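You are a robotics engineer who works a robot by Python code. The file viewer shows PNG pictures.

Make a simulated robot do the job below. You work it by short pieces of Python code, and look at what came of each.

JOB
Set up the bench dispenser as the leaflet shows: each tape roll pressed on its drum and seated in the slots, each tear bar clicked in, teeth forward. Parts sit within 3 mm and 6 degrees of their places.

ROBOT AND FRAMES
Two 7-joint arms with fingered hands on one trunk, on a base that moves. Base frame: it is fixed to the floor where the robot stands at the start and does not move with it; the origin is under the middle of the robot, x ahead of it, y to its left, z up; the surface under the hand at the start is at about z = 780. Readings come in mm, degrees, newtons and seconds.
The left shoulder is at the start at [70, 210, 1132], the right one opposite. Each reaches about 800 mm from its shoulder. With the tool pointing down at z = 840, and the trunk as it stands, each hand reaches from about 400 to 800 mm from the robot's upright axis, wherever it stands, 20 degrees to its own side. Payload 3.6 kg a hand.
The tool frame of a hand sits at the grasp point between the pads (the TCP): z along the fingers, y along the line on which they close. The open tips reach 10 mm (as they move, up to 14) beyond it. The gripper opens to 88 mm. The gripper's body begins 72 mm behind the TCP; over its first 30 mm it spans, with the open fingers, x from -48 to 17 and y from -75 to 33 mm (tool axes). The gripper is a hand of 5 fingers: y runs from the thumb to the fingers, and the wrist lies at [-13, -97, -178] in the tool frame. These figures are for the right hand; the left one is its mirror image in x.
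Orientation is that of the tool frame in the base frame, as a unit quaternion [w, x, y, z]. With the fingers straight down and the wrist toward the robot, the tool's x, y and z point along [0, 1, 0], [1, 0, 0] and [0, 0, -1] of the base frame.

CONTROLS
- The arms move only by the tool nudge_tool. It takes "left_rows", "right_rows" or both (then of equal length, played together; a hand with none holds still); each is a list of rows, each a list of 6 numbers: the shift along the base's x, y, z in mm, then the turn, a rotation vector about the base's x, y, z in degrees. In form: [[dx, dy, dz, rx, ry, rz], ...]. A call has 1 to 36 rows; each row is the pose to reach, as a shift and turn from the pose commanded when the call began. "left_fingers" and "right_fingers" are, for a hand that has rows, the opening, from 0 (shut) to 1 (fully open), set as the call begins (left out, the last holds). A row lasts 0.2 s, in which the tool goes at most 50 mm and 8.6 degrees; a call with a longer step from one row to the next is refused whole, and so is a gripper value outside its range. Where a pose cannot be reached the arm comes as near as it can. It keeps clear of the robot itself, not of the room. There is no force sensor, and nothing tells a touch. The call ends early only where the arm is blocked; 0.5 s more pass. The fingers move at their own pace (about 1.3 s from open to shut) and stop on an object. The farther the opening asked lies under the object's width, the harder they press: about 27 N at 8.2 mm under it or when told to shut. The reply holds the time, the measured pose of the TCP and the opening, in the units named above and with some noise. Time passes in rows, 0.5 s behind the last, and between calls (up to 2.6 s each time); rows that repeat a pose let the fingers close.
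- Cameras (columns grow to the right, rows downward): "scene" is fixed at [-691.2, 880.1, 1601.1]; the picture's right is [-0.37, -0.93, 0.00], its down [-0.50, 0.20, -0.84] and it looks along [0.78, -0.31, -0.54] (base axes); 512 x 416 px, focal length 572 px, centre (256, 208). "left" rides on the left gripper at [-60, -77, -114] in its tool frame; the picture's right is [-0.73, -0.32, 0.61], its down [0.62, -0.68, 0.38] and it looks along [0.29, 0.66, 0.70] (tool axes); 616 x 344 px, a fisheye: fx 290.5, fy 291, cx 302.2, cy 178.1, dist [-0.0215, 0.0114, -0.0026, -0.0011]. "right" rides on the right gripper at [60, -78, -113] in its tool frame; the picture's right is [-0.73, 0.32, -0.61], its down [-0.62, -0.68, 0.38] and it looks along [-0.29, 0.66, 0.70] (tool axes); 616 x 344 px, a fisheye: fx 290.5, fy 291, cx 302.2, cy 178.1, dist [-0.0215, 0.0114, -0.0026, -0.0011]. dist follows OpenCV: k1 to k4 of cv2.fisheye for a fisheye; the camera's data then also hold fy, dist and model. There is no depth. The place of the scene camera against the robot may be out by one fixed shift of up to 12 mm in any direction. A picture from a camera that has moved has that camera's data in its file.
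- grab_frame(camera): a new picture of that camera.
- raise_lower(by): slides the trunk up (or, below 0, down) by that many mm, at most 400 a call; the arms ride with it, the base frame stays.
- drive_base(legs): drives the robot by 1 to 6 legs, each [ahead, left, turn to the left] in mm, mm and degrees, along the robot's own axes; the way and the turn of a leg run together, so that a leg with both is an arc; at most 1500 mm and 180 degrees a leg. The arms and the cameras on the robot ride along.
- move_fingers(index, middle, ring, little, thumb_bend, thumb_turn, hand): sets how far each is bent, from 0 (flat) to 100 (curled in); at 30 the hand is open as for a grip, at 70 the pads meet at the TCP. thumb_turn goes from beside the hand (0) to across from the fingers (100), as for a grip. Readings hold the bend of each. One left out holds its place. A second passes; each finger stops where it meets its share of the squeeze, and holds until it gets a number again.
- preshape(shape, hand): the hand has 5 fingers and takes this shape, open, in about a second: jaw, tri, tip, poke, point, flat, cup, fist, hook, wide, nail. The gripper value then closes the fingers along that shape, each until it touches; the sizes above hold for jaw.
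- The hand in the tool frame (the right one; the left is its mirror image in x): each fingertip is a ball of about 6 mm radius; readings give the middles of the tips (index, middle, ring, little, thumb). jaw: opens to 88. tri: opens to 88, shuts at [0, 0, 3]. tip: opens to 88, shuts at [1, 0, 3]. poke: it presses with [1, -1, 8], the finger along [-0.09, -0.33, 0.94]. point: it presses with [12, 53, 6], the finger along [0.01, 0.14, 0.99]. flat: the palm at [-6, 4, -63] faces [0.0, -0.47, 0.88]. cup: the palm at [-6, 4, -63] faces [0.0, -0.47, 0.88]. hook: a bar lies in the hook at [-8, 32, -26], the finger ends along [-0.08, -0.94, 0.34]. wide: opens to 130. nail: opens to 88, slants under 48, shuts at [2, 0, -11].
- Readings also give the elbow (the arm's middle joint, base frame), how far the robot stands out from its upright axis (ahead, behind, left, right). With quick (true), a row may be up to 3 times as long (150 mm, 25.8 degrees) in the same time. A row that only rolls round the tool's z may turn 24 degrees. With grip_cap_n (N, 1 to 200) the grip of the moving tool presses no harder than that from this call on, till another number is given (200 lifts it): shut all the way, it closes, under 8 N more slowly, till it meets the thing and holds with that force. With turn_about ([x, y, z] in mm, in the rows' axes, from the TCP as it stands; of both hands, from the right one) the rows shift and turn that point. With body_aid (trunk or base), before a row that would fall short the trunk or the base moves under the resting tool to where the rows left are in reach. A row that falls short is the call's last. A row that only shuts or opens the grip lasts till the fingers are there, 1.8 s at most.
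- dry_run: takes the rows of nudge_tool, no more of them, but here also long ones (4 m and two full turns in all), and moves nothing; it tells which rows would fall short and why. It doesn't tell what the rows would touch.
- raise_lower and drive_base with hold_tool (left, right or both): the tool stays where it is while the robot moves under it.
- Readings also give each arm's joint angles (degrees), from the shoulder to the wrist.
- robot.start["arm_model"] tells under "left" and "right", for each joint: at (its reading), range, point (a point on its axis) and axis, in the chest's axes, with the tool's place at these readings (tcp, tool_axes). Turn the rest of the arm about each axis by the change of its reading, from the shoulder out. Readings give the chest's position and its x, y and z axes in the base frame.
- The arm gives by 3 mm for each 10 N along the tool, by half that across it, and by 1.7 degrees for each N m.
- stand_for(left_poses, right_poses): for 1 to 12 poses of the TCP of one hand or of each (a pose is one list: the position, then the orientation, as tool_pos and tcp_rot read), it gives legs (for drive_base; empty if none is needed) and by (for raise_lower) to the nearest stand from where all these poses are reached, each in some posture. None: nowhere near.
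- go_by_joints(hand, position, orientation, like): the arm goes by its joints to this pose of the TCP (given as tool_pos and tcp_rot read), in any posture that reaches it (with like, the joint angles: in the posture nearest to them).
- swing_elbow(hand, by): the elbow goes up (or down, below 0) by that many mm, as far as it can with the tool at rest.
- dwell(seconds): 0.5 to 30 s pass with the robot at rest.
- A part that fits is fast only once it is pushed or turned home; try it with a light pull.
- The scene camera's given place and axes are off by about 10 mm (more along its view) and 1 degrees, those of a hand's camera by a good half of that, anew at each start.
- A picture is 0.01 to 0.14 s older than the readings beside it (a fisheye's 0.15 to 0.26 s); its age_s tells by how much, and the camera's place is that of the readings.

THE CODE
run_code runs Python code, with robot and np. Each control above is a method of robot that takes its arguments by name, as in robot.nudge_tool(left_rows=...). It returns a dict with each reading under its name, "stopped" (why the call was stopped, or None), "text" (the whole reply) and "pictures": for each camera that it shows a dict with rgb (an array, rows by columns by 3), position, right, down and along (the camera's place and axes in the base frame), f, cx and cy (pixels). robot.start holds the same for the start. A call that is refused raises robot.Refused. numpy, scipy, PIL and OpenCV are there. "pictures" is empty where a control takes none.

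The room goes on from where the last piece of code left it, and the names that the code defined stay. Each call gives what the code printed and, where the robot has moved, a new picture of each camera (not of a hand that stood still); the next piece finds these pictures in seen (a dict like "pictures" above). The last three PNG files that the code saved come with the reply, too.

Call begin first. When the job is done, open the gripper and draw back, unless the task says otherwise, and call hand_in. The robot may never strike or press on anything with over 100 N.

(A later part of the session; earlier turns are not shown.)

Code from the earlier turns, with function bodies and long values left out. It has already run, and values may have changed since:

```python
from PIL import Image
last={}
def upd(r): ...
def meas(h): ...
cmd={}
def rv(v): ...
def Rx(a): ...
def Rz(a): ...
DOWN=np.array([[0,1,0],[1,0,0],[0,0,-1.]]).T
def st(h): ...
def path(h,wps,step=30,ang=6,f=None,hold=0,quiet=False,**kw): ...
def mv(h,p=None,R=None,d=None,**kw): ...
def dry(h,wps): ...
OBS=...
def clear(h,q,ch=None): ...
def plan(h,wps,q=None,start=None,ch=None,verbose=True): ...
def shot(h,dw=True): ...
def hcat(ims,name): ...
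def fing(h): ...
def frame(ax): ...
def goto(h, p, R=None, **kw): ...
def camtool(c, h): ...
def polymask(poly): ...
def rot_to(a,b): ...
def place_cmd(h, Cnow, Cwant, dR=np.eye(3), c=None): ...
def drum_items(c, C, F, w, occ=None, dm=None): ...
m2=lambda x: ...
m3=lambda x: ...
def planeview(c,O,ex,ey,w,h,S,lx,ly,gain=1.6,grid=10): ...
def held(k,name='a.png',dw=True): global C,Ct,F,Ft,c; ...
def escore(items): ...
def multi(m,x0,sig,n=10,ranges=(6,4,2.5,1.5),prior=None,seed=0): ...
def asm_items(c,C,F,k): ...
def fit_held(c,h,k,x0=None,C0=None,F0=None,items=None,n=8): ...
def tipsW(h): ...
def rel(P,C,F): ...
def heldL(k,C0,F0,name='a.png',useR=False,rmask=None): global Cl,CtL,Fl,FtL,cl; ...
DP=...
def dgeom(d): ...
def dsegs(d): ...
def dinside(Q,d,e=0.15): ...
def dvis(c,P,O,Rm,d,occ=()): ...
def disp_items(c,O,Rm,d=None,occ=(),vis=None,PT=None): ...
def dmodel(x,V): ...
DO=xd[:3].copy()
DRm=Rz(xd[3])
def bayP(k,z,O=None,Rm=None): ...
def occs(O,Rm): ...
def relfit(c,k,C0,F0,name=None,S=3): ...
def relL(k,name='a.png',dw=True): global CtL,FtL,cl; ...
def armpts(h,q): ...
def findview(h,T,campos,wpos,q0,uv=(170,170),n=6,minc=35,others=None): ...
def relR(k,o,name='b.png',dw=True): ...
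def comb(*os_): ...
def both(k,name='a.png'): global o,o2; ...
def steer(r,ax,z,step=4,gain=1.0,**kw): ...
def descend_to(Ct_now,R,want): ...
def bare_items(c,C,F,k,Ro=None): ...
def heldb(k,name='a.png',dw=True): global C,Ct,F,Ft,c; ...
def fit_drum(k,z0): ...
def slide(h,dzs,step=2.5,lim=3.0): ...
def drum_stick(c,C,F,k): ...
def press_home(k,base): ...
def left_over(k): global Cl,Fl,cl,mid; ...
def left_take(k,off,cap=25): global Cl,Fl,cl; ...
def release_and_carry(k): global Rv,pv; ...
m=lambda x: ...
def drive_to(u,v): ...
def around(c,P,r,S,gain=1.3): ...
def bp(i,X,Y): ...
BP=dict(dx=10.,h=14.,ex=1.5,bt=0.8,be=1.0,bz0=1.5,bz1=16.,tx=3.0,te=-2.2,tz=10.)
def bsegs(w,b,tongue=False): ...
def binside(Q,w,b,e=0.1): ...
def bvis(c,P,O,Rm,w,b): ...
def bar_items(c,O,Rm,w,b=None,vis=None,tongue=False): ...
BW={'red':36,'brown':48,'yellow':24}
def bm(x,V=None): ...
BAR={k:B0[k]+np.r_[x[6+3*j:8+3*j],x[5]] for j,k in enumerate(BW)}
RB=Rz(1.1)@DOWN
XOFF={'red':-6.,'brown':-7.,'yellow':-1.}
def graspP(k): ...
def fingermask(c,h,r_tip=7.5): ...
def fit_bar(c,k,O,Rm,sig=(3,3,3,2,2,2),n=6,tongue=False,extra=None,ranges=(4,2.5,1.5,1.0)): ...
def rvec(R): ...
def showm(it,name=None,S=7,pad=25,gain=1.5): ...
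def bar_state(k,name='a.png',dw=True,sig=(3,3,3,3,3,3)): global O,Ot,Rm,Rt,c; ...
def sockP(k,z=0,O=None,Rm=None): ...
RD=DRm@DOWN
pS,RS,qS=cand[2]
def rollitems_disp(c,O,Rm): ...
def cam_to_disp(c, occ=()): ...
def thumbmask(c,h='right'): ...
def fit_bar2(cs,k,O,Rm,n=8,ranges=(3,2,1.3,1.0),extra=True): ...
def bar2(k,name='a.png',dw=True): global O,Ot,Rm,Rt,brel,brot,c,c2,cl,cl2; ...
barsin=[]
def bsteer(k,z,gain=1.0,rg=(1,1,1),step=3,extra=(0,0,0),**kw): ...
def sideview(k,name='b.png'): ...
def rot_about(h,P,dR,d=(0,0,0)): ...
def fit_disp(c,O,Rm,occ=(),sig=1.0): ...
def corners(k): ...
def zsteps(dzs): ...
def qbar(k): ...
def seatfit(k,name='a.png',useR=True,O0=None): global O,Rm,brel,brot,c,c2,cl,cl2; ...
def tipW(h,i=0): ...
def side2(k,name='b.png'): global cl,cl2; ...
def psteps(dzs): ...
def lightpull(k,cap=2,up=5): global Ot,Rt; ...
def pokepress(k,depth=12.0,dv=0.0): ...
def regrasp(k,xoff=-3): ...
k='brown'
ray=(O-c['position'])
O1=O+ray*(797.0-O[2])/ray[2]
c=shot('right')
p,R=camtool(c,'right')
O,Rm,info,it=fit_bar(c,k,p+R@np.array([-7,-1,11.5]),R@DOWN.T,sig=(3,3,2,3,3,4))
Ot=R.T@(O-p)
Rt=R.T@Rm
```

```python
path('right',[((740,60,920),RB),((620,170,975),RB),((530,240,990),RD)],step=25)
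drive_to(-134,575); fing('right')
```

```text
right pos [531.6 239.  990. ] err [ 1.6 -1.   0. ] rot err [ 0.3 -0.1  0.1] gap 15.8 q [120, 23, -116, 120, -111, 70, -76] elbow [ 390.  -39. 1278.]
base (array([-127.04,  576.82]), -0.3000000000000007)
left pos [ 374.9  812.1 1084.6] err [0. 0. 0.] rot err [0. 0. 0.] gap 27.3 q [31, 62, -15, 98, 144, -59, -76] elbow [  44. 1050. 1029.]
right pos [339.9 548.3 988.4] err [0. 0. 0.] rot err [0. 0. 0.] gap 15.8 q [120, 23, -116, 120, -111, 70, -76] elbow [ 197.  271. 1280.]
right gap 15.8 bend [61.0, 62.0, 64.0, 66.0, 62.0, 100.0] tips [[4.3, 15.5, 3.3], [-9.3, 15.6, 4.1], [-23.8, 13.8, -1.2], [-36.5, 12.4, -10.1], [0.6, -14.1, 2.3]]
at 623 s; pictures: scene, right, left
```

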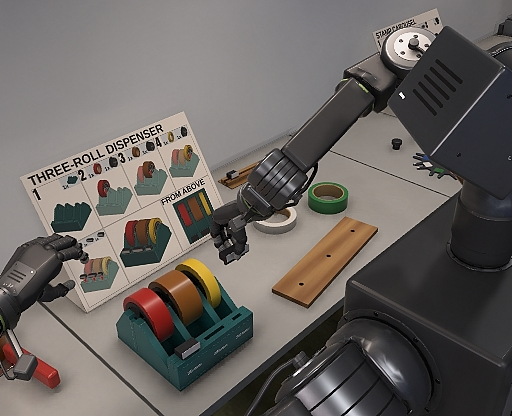

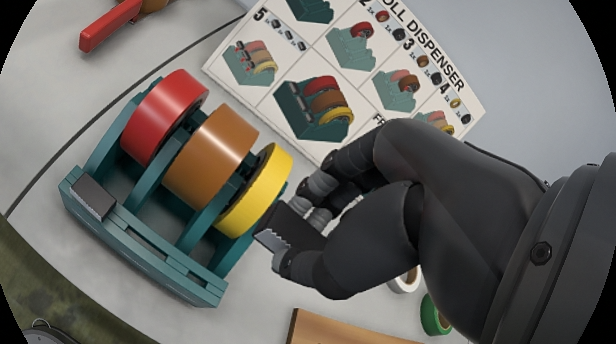

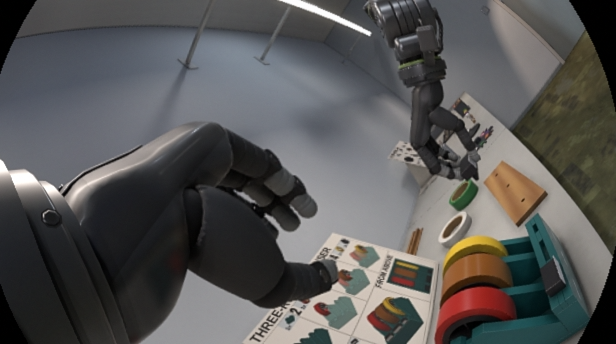

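```python
print(OBS)
RBr=RD@rv([0,0,0])
qR=plan('right',[(sockP(k,40)-RD@Ot,RD),(sockP(k,5)-RD@Ot,RD)])
oth=armpts('right',qR)
T=sockP(k,4)
cands={}
for az in (40,55):
  for uv in ((480,170),(530,180)):
    cp=T+200*np.array([-np.sin(np.radians(az)),np.cos(np.radians(az)),0.16])
    print(az,uv,cp.round(0)); cands[az,uv]=findview('left',T,cp,np.array([.15,.15,.3]),np.array([29,54,-15,90,138,-64,-81.]),uv=uv,n=4,others=oth)
```

```text
{'table': ([245, -2000, 740], [850, 3000, 780]), 'wall': ([845, -2000, 0], [900, 3000, 3000]), 'disp': ([310, 520, 780], [505, 708, 850]), 'rolls': ([445, -12, 780], [556, 100, 818]), 'rolls2': ([495, 140, 780], [610, 260, 806]), 'bars': ([725, -55, 780], [795, 170, 820]), 'other': ([400, -900, 780], [850, -250, 900]), 'otherL': ([440, 790, 780], [850, 1000, 885]), 'board': ([280, 50, 780], [440, 405, 795]), 'disp2': ([385, 535, 780], [495, 690, 912]), 'otherL2': ([450, 1000, 780], [850, 1500, 1050])}
[329. 615. 898.] q [ 114.    3. -125.  111. -118.   64.  -61.] err 0.0 {'disp': 38, 'disp2': -5}
[329. 615. 863.] q [ 108.    2. -127.  109. -124.   64.  -58.] err 0.0 {'disp': 3, 'disp2': -8}
40 (480, 170) [201. 761. 882.]
cost 37.4 q [   2.   39.  -11.  107.  134.  -40. -109.] tcp [358. 716. 919.] cam [240. 801. 885.] px [480. 177.] {'disp': 34, 'disp2': 49}
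40 (530, 180) [201. 761. 882.]
cost 29.6 q [  -0.   33.   -8.  106.  137.  -37. -109.] tcp [369. 720. 928.] cam [242. 787. 887.] px [523. 188.] {'disp': 34, 'disp2': 45}
55 (480, 170) [166. 722. 882.]
cost 77.0 q [  -6.   38.   -8.  114.  132.  -30. -108.] tcp [347. 721. 915.] cam [217. 786. 883.] px [485. 175.] {'disp': 34, 'disp2': 49}
55 (530, 180) [166. 722. 882.]
cost 95.1 q [  -1.   34.  -10.  111.  133.  -33. -110.] tcp [363. 704. 937.] cam [238. 771. 893.] px [523. 198.] {'disp': 35, 'disp2': 34}
at 623 s; pictures: none, as the robot has not moved
```

```python
pV,RV,qV=cands[40,(480,170)]
pV=pV+[0,6,2]
plan('left',[(pV+[0,40,100],RV),(pV,RV)])
print(rvec(RV@RS.T))
dry('left',[(pV+[0,40,100],RV),(pV,RV)])
```

```text
[ 358.  762. 1021.] q [  6.  35.   7. 114. 118. -51. -80.] err 0.0 {}
[358. 722. 921.] q [  0.  25.   2. 106. 116. -53. -97.] err 0.0 {'disp': 40}
[ -5.04 -12.9   12.37]
every row is in reach
left fingertips at the last pose, as now bent (base frame): [[28.0, 792.0, 934.0], [35.0, 803.0, 939.0], [40.0, 815.0, 946.0], [39.0, 828.0, 956.0], [21.0, 816.0, 904.0]]
at 623 s; pictures: scene
```

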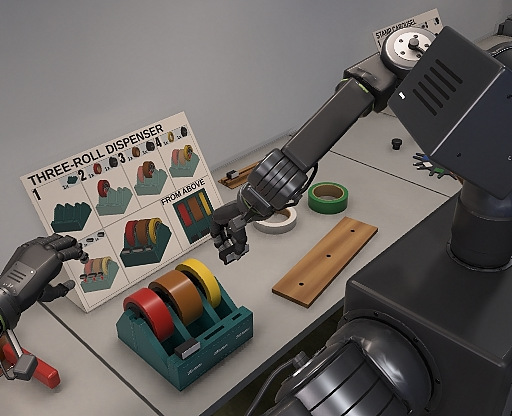

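```python
path('left',[(pV+[0,40,100],RV),(pV+[0,10,25],RV,20),(pV,RV,10)])
mv('right',(330,545,945),RD,step=15)
cl=shot('left'); c=shot('right',False); cl['mask']=fingermask(cl,'left'); c['mask']=fingermask(c,'right')
p,R=camtool(c,'right')
occ=[(sockP(j,6),Rx(90),14,-BW[j]/2-3,BW[j]/2+3) for j in barsin]+[(p+R@Ot+[0,0,6],Rx(90),15,-BW[k]/2-3,BW[k]/2+3)]
cl2,itl,al=cam_to_disp(cl,occ); c2,itr,ar=cam_to_disp(c,occ)
hcat([showm(itl,S=3,pad=10,gain=1.7),showm(itr,S=3,pad=10,gain=1.7)],'a.png')
planeview(c2,(355,700,846.5),(0,-1,0),(-1,0,0),170,45,7,1,0,1.8,5).save('b.png')
```

```text
left pos [358.2 724.2 921.3] err [0.3 1.9 0.2] rot err [-0.1  0.1 -0.3] gap 27.3 q [1, 37, -8, 107, 131, -43, -106] elbow [-24. 968. 893.]
right pos [329.8 544.9 946.7] err [-0.2 -0.1  1.7] rot err [-0.1  0.1  0.1] gap 15.7 q [115, 22, -119, 123, -119, 69, -71] elbow [ 207.  273. 1254.]
   disp shift [ 0.5  0.2 -0.4] [-0.   -0.06  0.01] (174, 0.22)
   disp shift [-0.5  0.1  0.6] [0.02 0.07 0.  ] (238, 0.21)
at 628 s; pictures: scene, right, left, a.png, b.png
```

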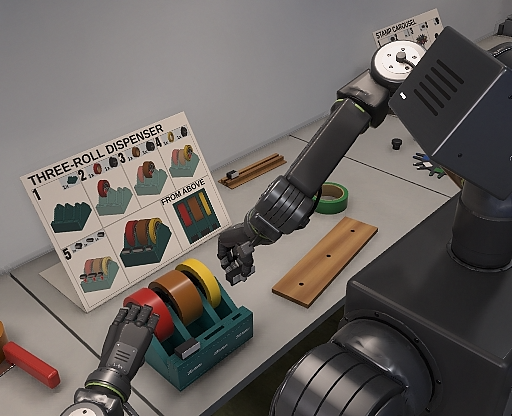

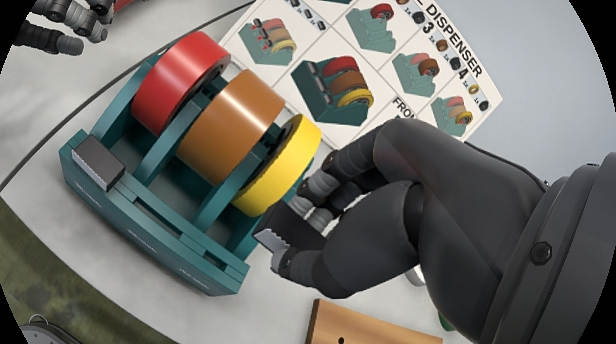

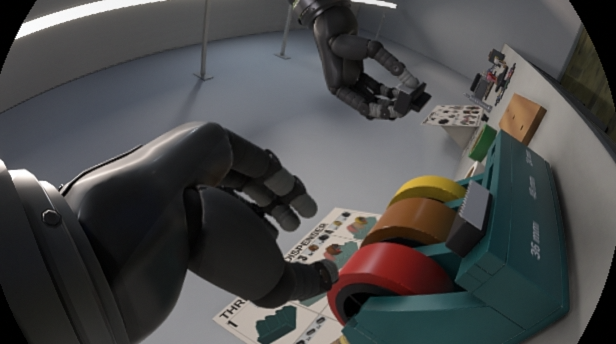

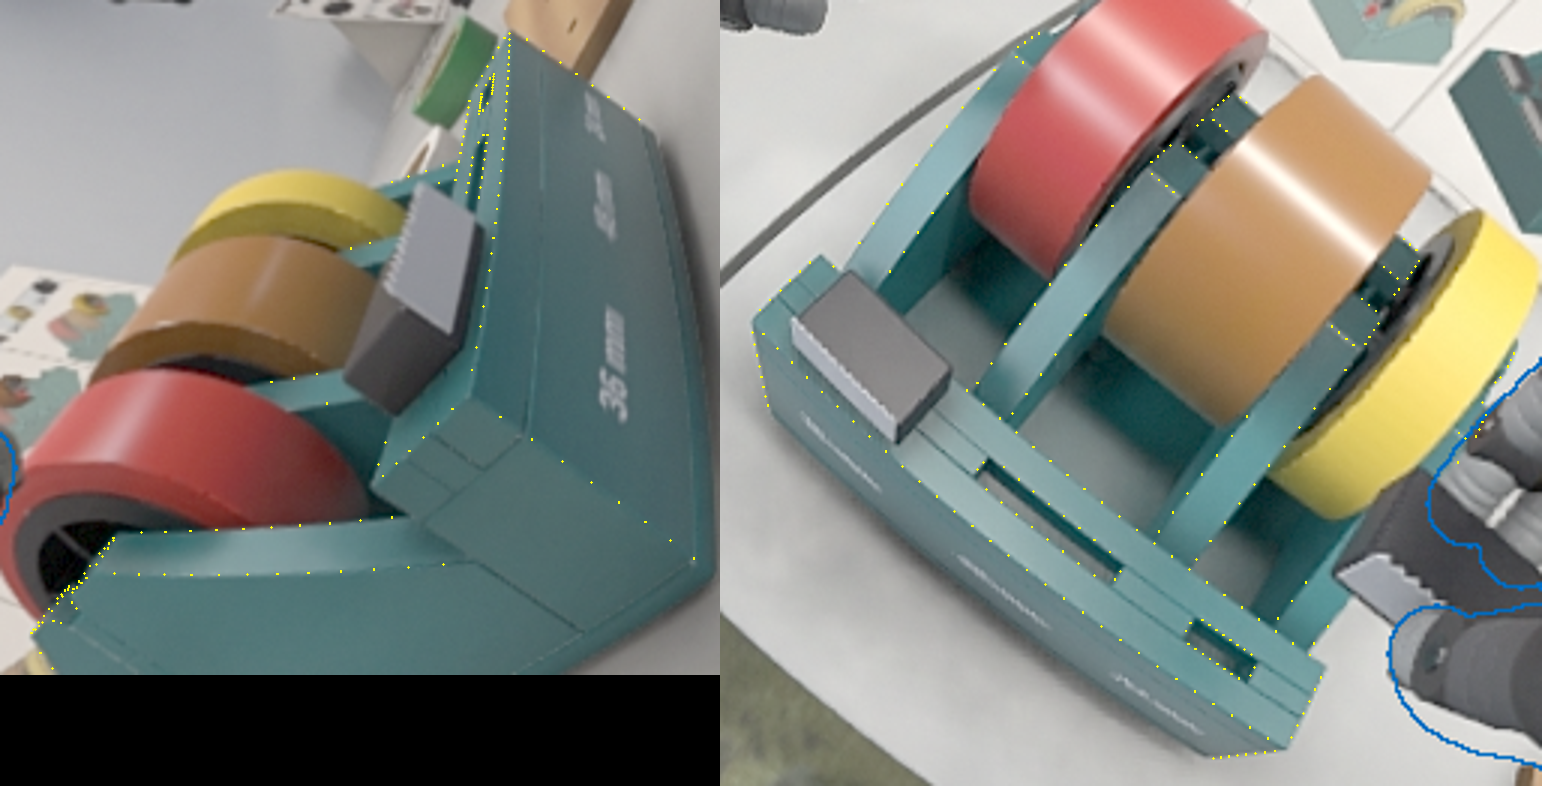

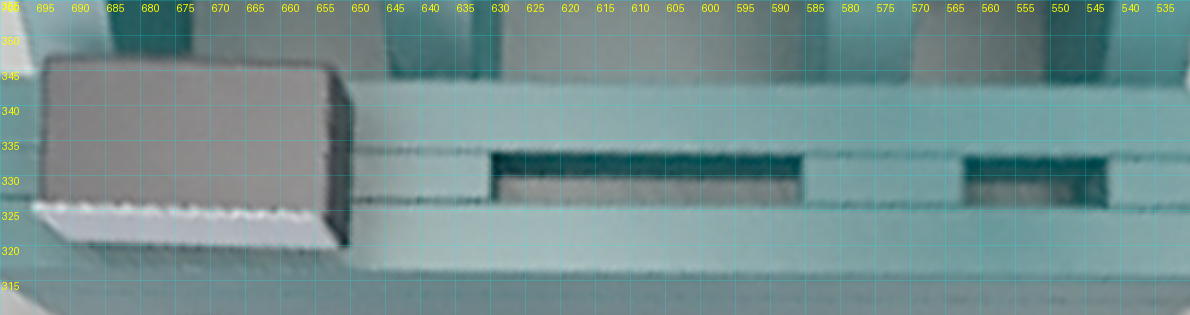

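```python
def boxocc(c,P,O_,R_,lo,hi,n=60):
    # True where the sight line from the camera to P passes the box
    a=(c['position']-O_)@R_; b=(P-O_)@R_; d=b-a
    with np.errstate(divide='ignore',invalid='ignore'):
        t1=(np.array(lo)-a)/d; t2=(np.array(hi)-a)/d
    tn=np.minimum(t1,t2).max(1); tf=np.maximum(t1,t2).min(1)
    return (tn<tf)&(tn<1)&(tf>0)
def fit_bar2(cs,k,O,Rm,n=8,ranges=(3,2,1.3,1.0),extra=True):
    w=BW[k]; PT=[];V=[]
    for cc,tg in cs:
        P0_,T0_=bsegs(w,BP,tg); Pw=O+P0_@Rm.T
        v=bvis(cc,Pw,O,Rm,w,BP)&dvis(cc,Pw,DO,DRm,DP)
        for j in barsin:
            if j!=k:
                L=BW[j]/2+2.5; v&=~boxocc(cc,Pw,sockP(j),DRm,(-12,-L,0),(11.2,L,13.5))&~boxocc(cc,Pw,sockP(j),DRm,(-12,-L,0),(-9,L,18))
        if tg: v&=~((P0_[:,2]<-BP['tz']+0.01))&~((P0_[:,1]<w/2-3)&(P0_[:,2]>=0))&(Pw[:,2]>sockP(k)[2]+(-1 if (O[2]<sockP(k)[2]+3) else 0.8))
        PT.append((P0_,T0_)); V.append(v)
    def m(x):
        R_=rv(x[3:])@Rm; return [(cc,O+x[:3]+P@R_.T,T@R_.T,v) for (cc,tg),(P,T),v in zip(cs,PT,V)]
    x,info=multi(m,np.zeros(6),np.array([1,1,1,1,1,1.]),n=n,ranges=ranges,prior=lambda x:x/np.array([4,4,4,3,3,3.])*0.5)
    return O+x[:3],rv(x[3:])@Rm,info,m(x)
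Rw=DRm@Rt.T; print(rvec(Rw@RD.T))
pw=sockP(k,28)-Rw@Ot
path('right',[(pw+[0,0,45],Rw,15),(pw,Rw,8)])
bar2(k); print(corners(k)); fing('right')
```

```text
[0.9  2.04 5.7 ]
right pos [328.3 616.  886.1] err [-0.7  0.8  0.3] rot err [-0.1 -0.1 -0.2] gap 15.7 q [106, 9, -120, 112, -124, 66, -69] elbow [ 239.  336. 1213.]
   disp shift [ 0.4  0.5 -0.3] [-0.   -0.02  0.03] (174, 0.23)
   disp shift [0.8 1.  0.4] [-0.    0.1  -0.03] (161, 0.21)
bar rel socket [-0.62  0.73 28.37] rot [-0.3   3.55  2.2 ] tip [-1.24  0.66 18.39] (74, 0.25, 291) in tool [-7.2   0.14 10.92] [-0.9  1.8 -3.2]
[array([-2.1 , 22.64, 18.  ]), array([ -0.41, -21.33,  18.18])]
right gap 15.7 bend [62.0, 62.0, 64.0, 66.0, 63.0, 100.0] tips [[4.3, 15.5, 3.3], [-9.3, 15.6, 4.1], [-23.5, 14.6, 0.9], [-36.5, 12.4, -10.1], [-0.1, -14.7, 1.1]]
at 631 s; pictures: scene, right, a.png
```

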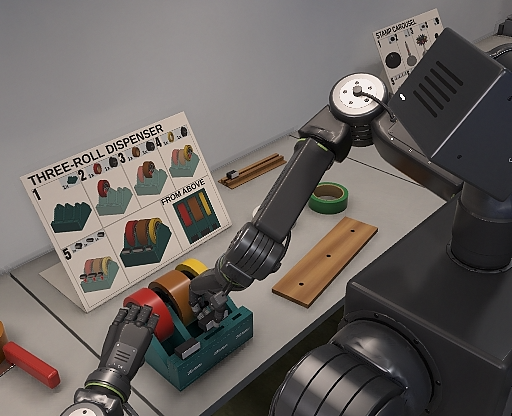

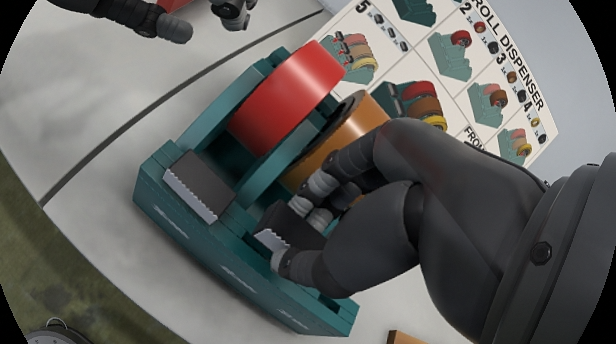

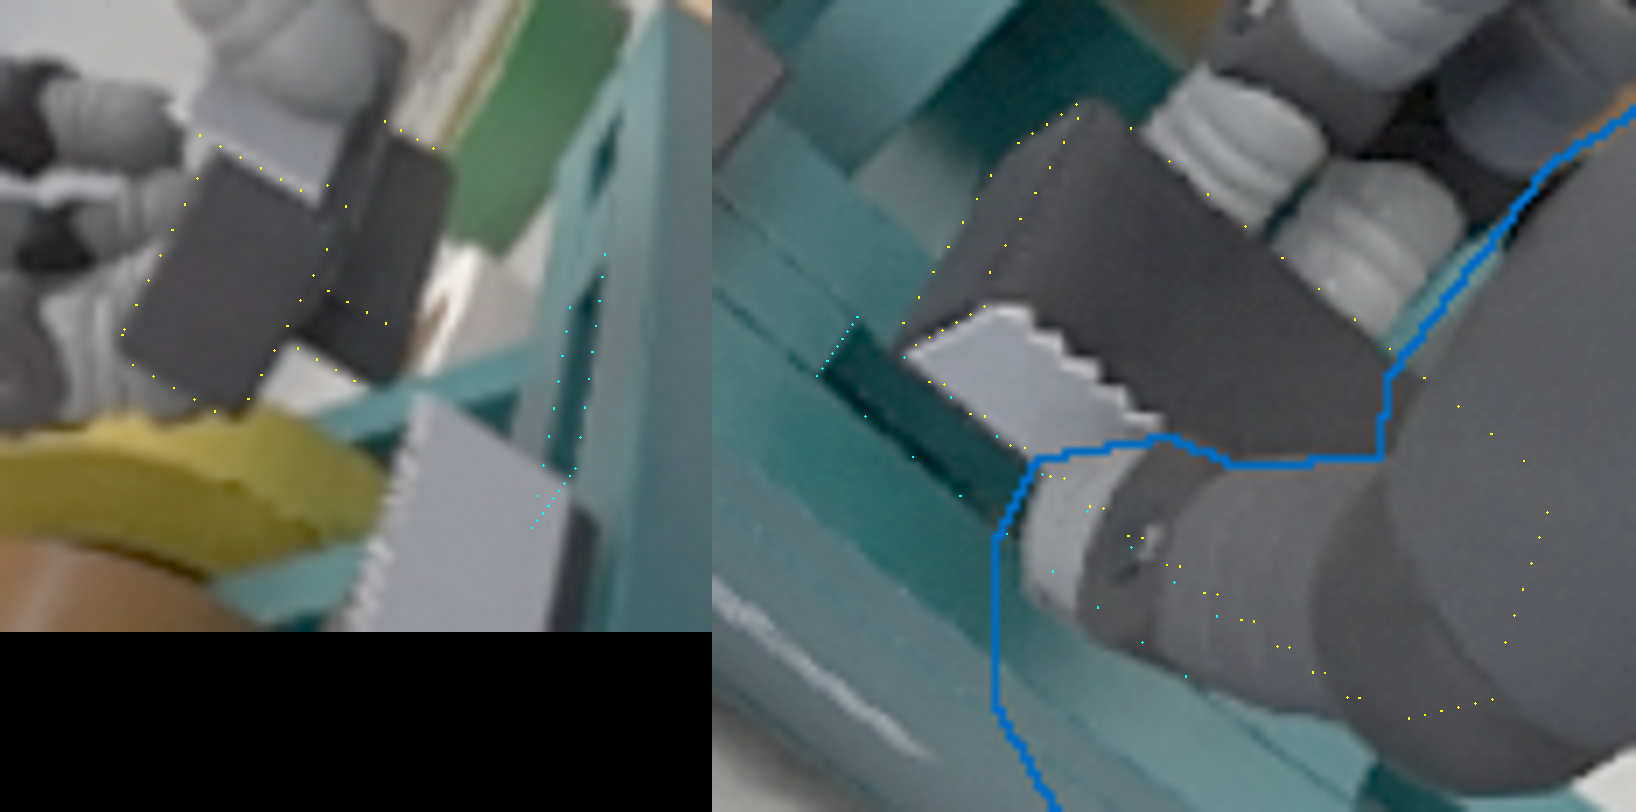

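```python
bsteer(k,18,step=4); bar2(k,None)
bsteer(k,13,step=2.5); bar2(k); print(corners(k)); st('right')
```

```text
right pos [328.  615.8 876. ] err [-1.2  1.4  0.5] rot err [ 0.2 -0.2  0.1] gap 15.7 q [105, 8, -121, 113, -129, 68, -63] elbow [ 236.  341. 1202.]
   disp shift [ 0.6  0.2 -0.4] [ 0.04 -0.03 -0.02] (171, 0.25)
   disp shift [0.5 0.1 0.5] [-0.03  0.03  0.  ] (150, 0.2)
bar rel socket [-0.21 -0.55 18.48] rot [-0.78 -1.71  0.06] tip [ 0.08 -0.69  8.49] (69, 0.22, 251) in tool [-7.44  0.37 11.12] [-2.  -0.1 -3.5]
right pos [329.6 616.3 870.7] err [-0.2  1.5  0.6] rot err [-0.  -0.3  0.2] gap 15.7 q [104, 9, -121, 112, -129, 67, -64] elbow [ 236.  341. 1203.]
   disp shift [ 0.6  0.2 -0.4] [ 0.02 -0.02 -0.01] (155, 0.22)
   disp shift [-0.1  0.4 -0.3] [-0.01 -0.    0.04] (149, 0.17)
bar rel socket [ 0.48  0.65 13.06] rot [2.45 0.35 0.13] tip [0.42 1.08 3.07] (66, 0.17, 234) in tool [-7.15  0.27 11.23] [ 0.5  0.5 -3.5]
[array([ 0.37, 23.07,  3.71]), array([  0.47, -20.89,   1.83])]
right pos [329.5 616.5 870.6] err [-0.2  1.6  0.5] rot err [-0.  -0.3  0.2] gap 15.7 q [104, 9, -121, 112, -129, 67, -64] elbow [ 236.  341. 1203.]
at 635 s; pictures: scene, right, a.png
```

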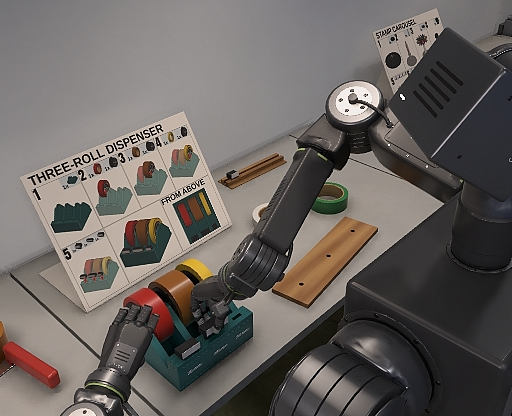

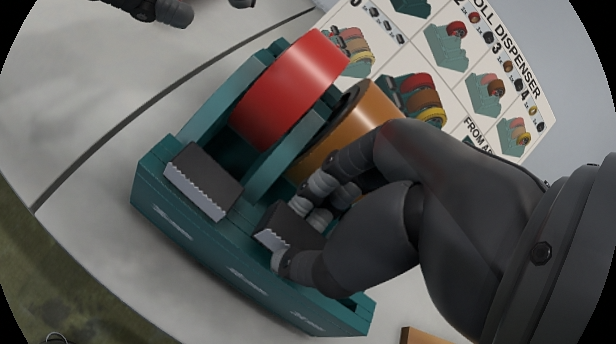

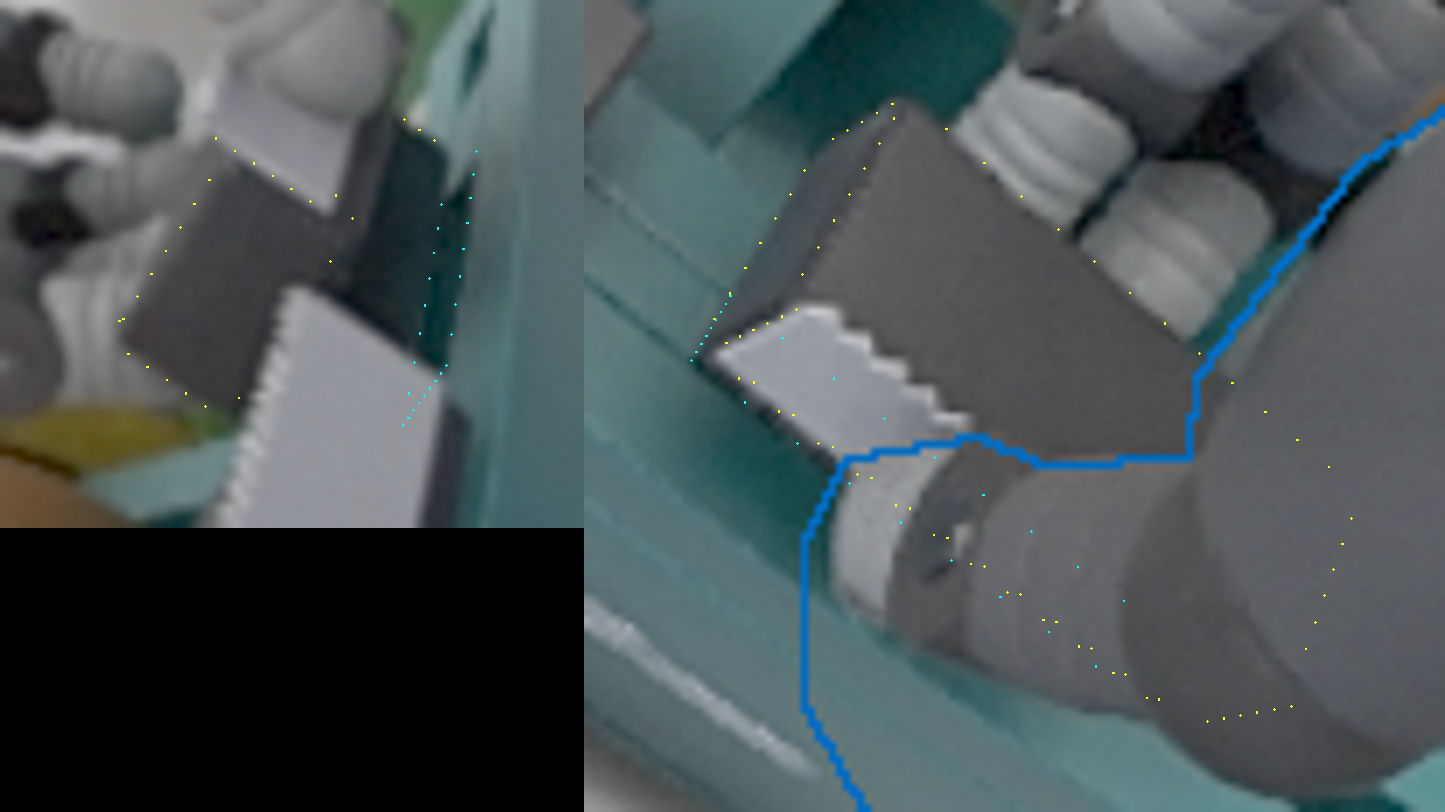

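```python
tip=O-Rm[:,2]*10.3
p,R=camtool(c2,'right'); dR=Rx(2.0); pn=tip-dR@(tip-p); p1=cmd['right'][0]+(pn-p)+[-0.3,0,0]; R1_=dR@cmd['right'][1]
path('right',[(p1,R1_),(p1+[0,0,-2.8],R1_)],step=1.5,ang=1)
bar2(k); print(corners(k)); st('right')
```

```text
right pos [328.5 614.9 868.5] err [-1.   0.9  1. ] rot err [ 0. -0. -0.] gap 15.7 q [103, 10, -121, 113, -130, 66, -63] elbow [ 239.  332. 1194.]
   disp shift [ 0.6  0.3 -0.3] [ 0.01 -0.01 -0.  ] (142, 0.21)
   disp shift [0.3 0.9 0.4] [ 0. -0.  0.] (145, 0.19)
bar rel socket [0.3  0.27 9.69] rot [ 5.    0.67 -0.13] tip [ 0.19  1.14 -0.27] (67, 0.2, 233) in tool [-7.16  0.31 11.49] [ 1.1  0.5 -3.6]
[array([ 0.24, 23.09,  1.35]), array([  0.12, -20.75,  -2.48])]
right pos [328.5 614.9 868.4] err [-1.   0.9  0.9] rot err [ 0. -0. -0.] gap 15.7 q [103, 10, -121, 113, -130, 66, -63] elbow [ 239.  332. 1194.]
at 637 s; pictures: scene, a.png
```

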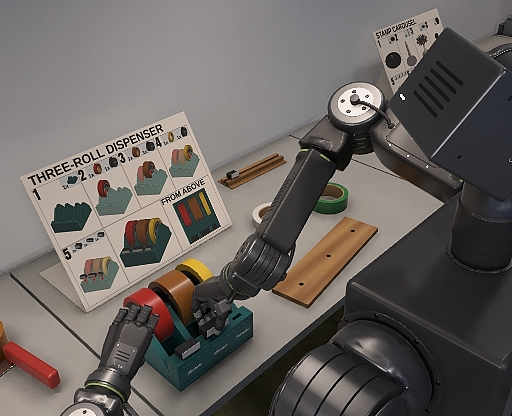

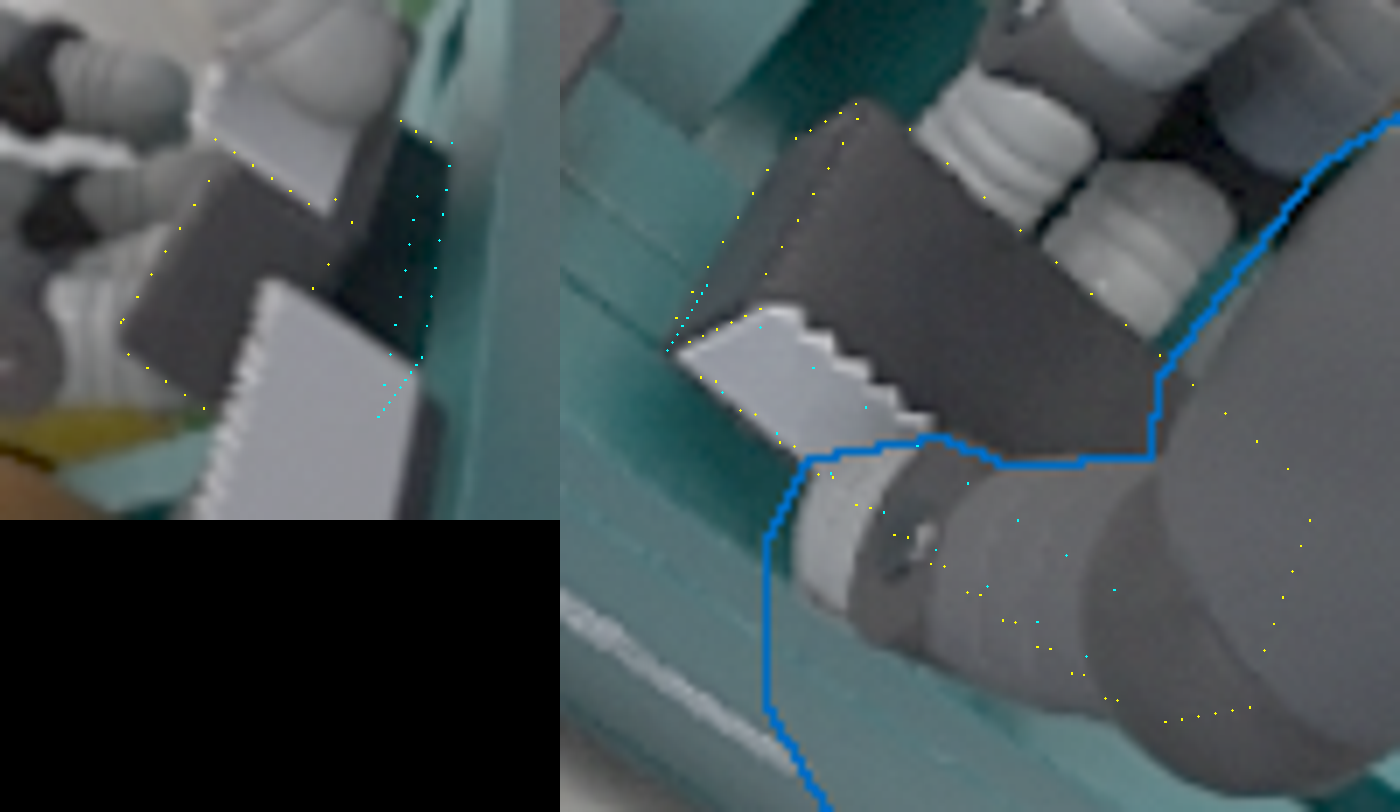

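```python
mv('right',d=(0,-2.0,0),step=1); qbar(k); print(corners(k))
far=O+Rm@np.array([0,-(BW[k]/2-2),-10.3])
p,R=camtool(c2,'right'); dR=Rx(-3.5); pn=far-dR@(far-p); p1=cmd['right'][0]+(pn-p)+[0,0,-1.0]; R1_=dR@cmd['right'][1]
path('right',[(p1,R1_)],step=1.0,ang=0.7)
bar2(k); print(corners(k)); st('right')
```

```text
right pos [328.5 613.7 867.2] err [-1.   1.7 -0.3] rot err [ 0.1 -0.1 -0. ] gap 15.7 q [103, 10, -121, 113, -131, 66, -63] elbow [ 239.  333. 1199.]
cmd 867.5 tcp [328.4 613.7 867.3] err [-1.1  1.6 -0.2] bar [-0.04 -1.19 10.23] [ 5.5 -0.5 -0.2] Ot [-7.1  0.4 11.5]
[array([ 0.12, 21.69,  2.07]), array([ -0.03, -22.11,  -2.11])]
right pos [328.3 615.  865.6] err [-1.2  1.5  0.8] rot err [ 0.1 -0.1  0.1] gap 15.7 q [103, 8, -122, 112, -128, 68, -65] elbow [ 240.  345. 1199.]
   disp shift [ 0.5  0.4 -0.3] [ 0.   -0.    0.01] (130, 0.18)
   disp shift [-0.6  0.2  0.1] [ 0.    0.   -0.02] (143, 0.17)
bar rel socket [ 0.37 -0.57  7.6 ] rot [ 2.27 -2.73 -0.56] tip [ 0.85 -0.18 -2.38] (67, 0.24, 236) in tool [-6.98  0.72 11.76] [ 1.7 -2.9 -4.1]
[array([ 1.06, 21.82, -1.81]), array([  0.67, -22.14,  -3.56])]
right pos [328.3 615.  865.8] err [-1.2  1.5  1. ] rot err [ 0.1 -0.1  0.1] gap 15.7 q [103, 8, -122, 112, -128, 68, -65] elbow [ 237.  344. 1198.]
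at 640 s; pictures: scene, right, a.png
```

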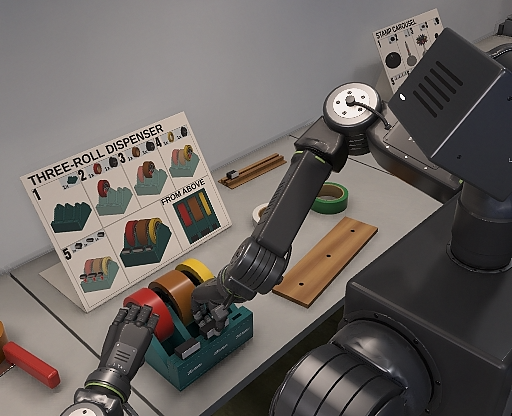

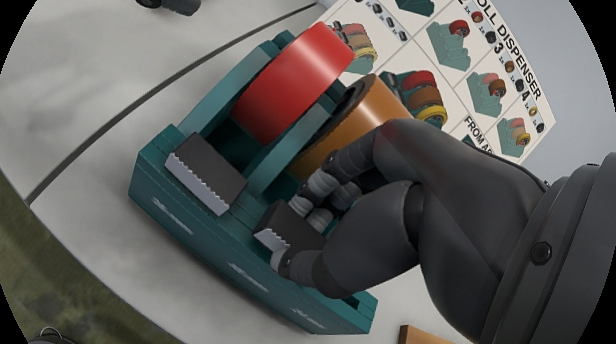

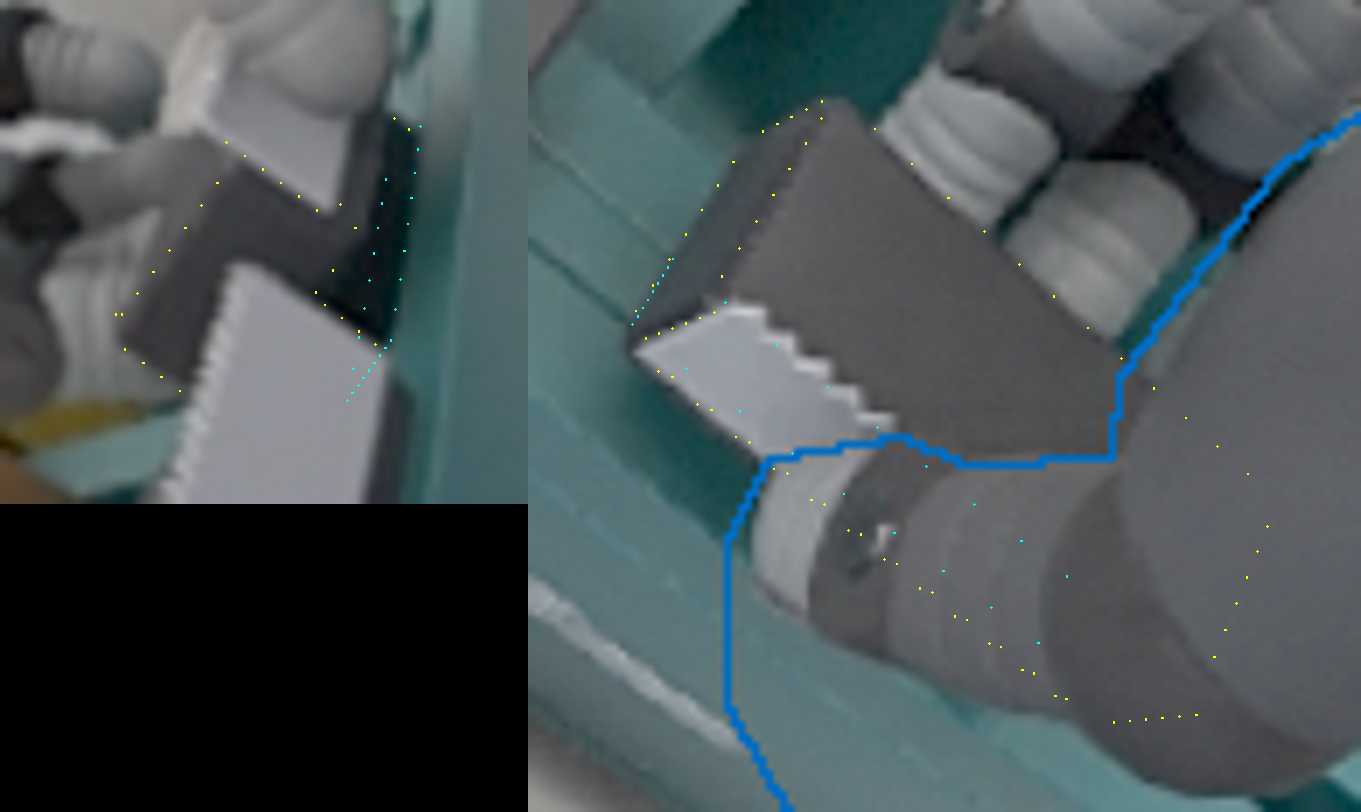

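```python
p1,R1_=rot_about('right',O-[0,0,8],Rx(-1.0),(0,0.2,-3)); path('right',[(p1,R1_)],step=1.0,ang=0.7); qbar(k); print(corners(k))
if meas('right')[0][2]-cmd['right'][0][2]<2.6:
    mv('right',d=(0,0,-3),step=1.0)
bar2(k); print(corners(k)); st('right')
```

```text
right pos [328.3 615.3 861.8] err [-1.1  1.3  0.1] rot err [ 0.4 -0.1  0.2] gap 15.7 q [103, 7, -122, 111, -128, 68, -65] elbow [ 240.  351. 1198.]
cmd 861.7 tcp [328.2 615.3 861.8] err [-1.3  1.2  0.1] bar [ 0.25 -0.42  4.28] [ 1.6 -0.9 -0.2] Ot [-6.9  0.5 11.5]
[array([ 0.47, 21.86, -5.38]), array([  0.35, -22.12,  -6.65])]
right pos [327.9 615.6 859.1] err [-1.5  1.6  0.4] rot err [ 0.4 -0.1  0.1] gap 15.7 q [103, 7, -122, 111, -128, 68, -65] elbow [ 240.  350. 1194.]
   disp shift [ 0.7 -0.  -0.5] [ 0.07 -0.02 -0.  ] (122, 0.22)
   disp shift [ 0.5  0.8 -0.5] [-0.13  0.01  0.04] (141, 0.19)
bar rel socket [ 0.43 -0.65  1.96] rot [-0.06 -0.72  0.39] tip [ 0.55 -0.66 -8.04] (51, 0.18, 193) in tool [-7.09  0.86 11.65] [ 0.1 -0.9 -3.2]
[array([ 0.41, 21.34, -8.36]), array([  0.7 , -22.66,  -8.31])]
right pos [327.8 615.6 859. ] err [-1.7  1.5  0.3] rot err [ 0.4 -0.1  0.1] gap 15.7 q [103, 7, -122, 111, -128, 68, -65] elbow [ 239.  349. 1193.]
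at 643 s; pictures: scene, right, a.png
```

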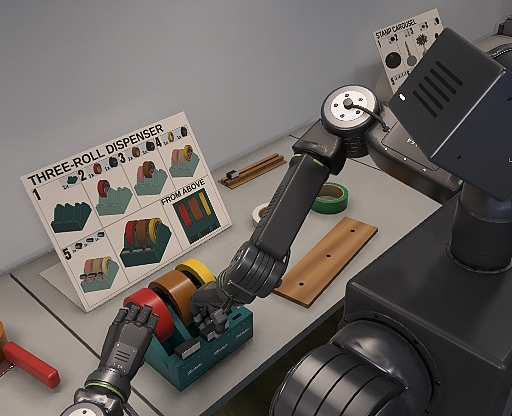

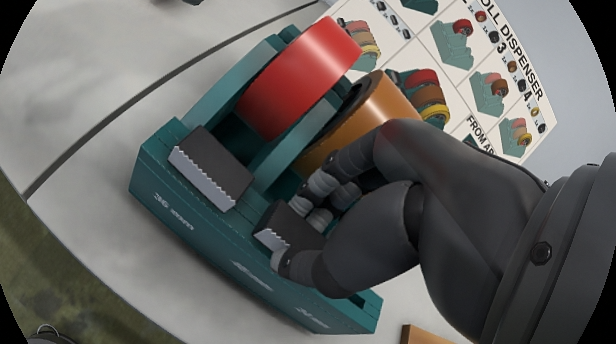

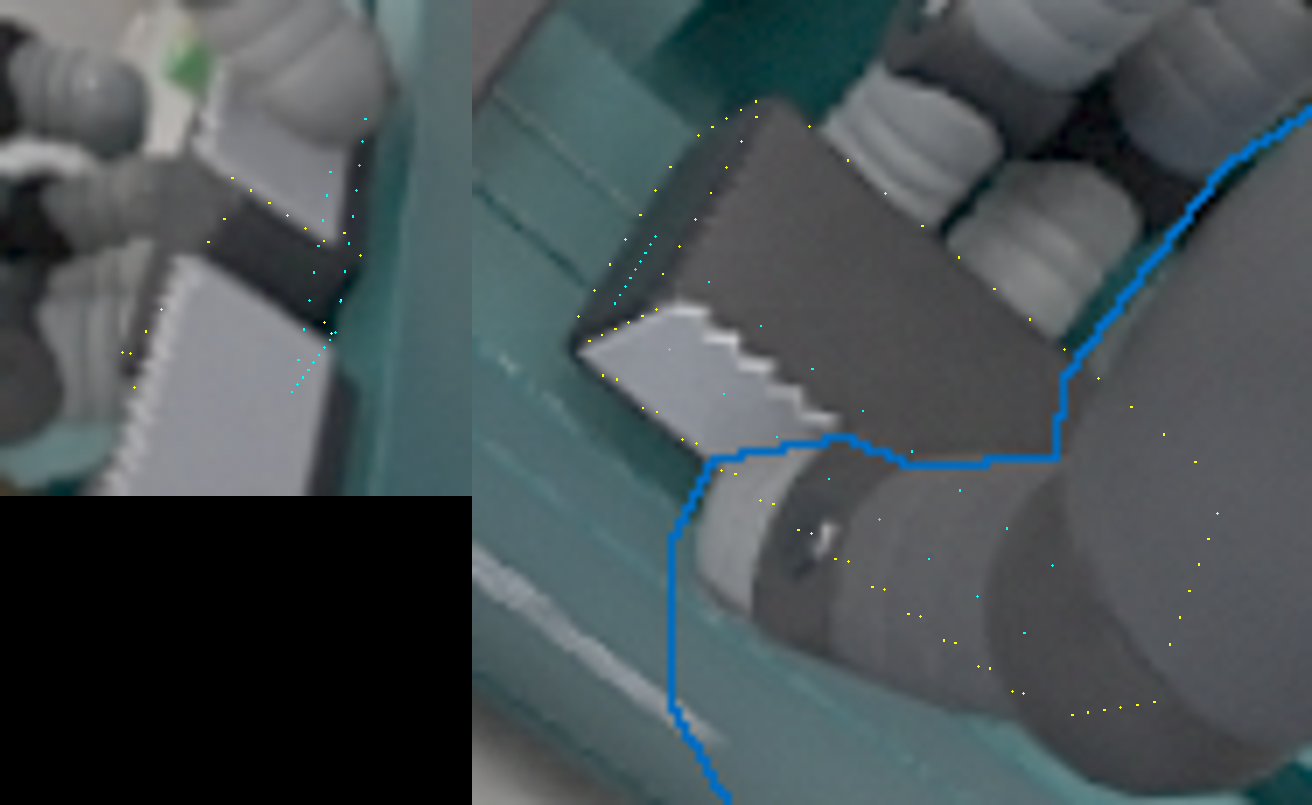

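```python
mv('right',d=(0,0,-1),step=1.0)
mv('right',d=(0,0,0),f=34/88,hold=3,grip_cap_n=27)
S=sockP(k)
path('right',[(cmd['right'][0]+[0,0,25],None,6),((S[0]-8,S[1],920),RD,12)])
seatfit(k)
upd(robot.preshape(shape='poke',hand='right')); upd(robot.dwell(seconds=0.5)); fing('right')
goto('right',(S[0]-0.5,S[1]-2.5,S[2]+29),step=10); print('tip',tipW('right'),S)
c=shot('right'); cl=shot('left',False)
hcat([Image.fromarray(cl['rgb']).crop((380,80,560,260)).resize((720,720),Image.BICUBIC),Image.fromarray(c['rgb']).crop((190,150,370,330)).resize((720,720),Image.BICUBIC)],'b.png')
```

```text
right pos [329.2 615.3 858.4] err [-0.3  1.2  0.7] rot err [ 0.3 -0.1  0.1] gap 15.5 q [103, 7, -122, 111, -128, 68, -65] elbow [ 240.  356. 1190.]
right pos [328.8 615.  858.3] err [-0.6  0.9  0.6] rot err [ 0.3 -0.1  0.1] gap 32.5 q [103, 7, -122, 111, -128, 68, -65] elbow [ 240.  356. 1190.]
right pos [319.9 608.3 920.3] err [-1.9  0.6  0.3] rot err [-0.  -0.2 -0. ] gap 32.6 q [110, 10, -117, 116, -120, 73, -65] elbow [ 229.  338. 1234.]
   disp shift [ 0.5  0.1 -0.3] [ 0.01 -0.02 -0.03] (126, 0.22)
   disp shift [-0.   0.8 -0.6] [ 0.01  0.01 -0.02] (147, 0.19)
bar rel socket [-0.22 -0.62 -0.56] rot [1.93 0.59 0.73] (77, 0.16, 312)
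right gap 0.1 bend [71.0, 92.0, 95.0, 96.0, 100.0, 100.0] tips [[2.3, 0.2, 2.9], [-8.2, -2.6, -39.0], [-20.8, -6.8, -46.0], [-32.9, -7.0, -51.4], [5.2, -3.7, -35.2]]
right pos [328.9 606.5 877.2] err [-2.2  2.1  2. ] rot err [ 0.1 -0.1 -0. ] gap 0.1 q [105, 8, -121, 112, -126, 70, -63] elbow [ 238.  345. 1210.]
tip [329.16 608.8  874.3 ] [329.74 607.71 846.49]
at 652 s; pictures: scene, right, a.png, b.png
```

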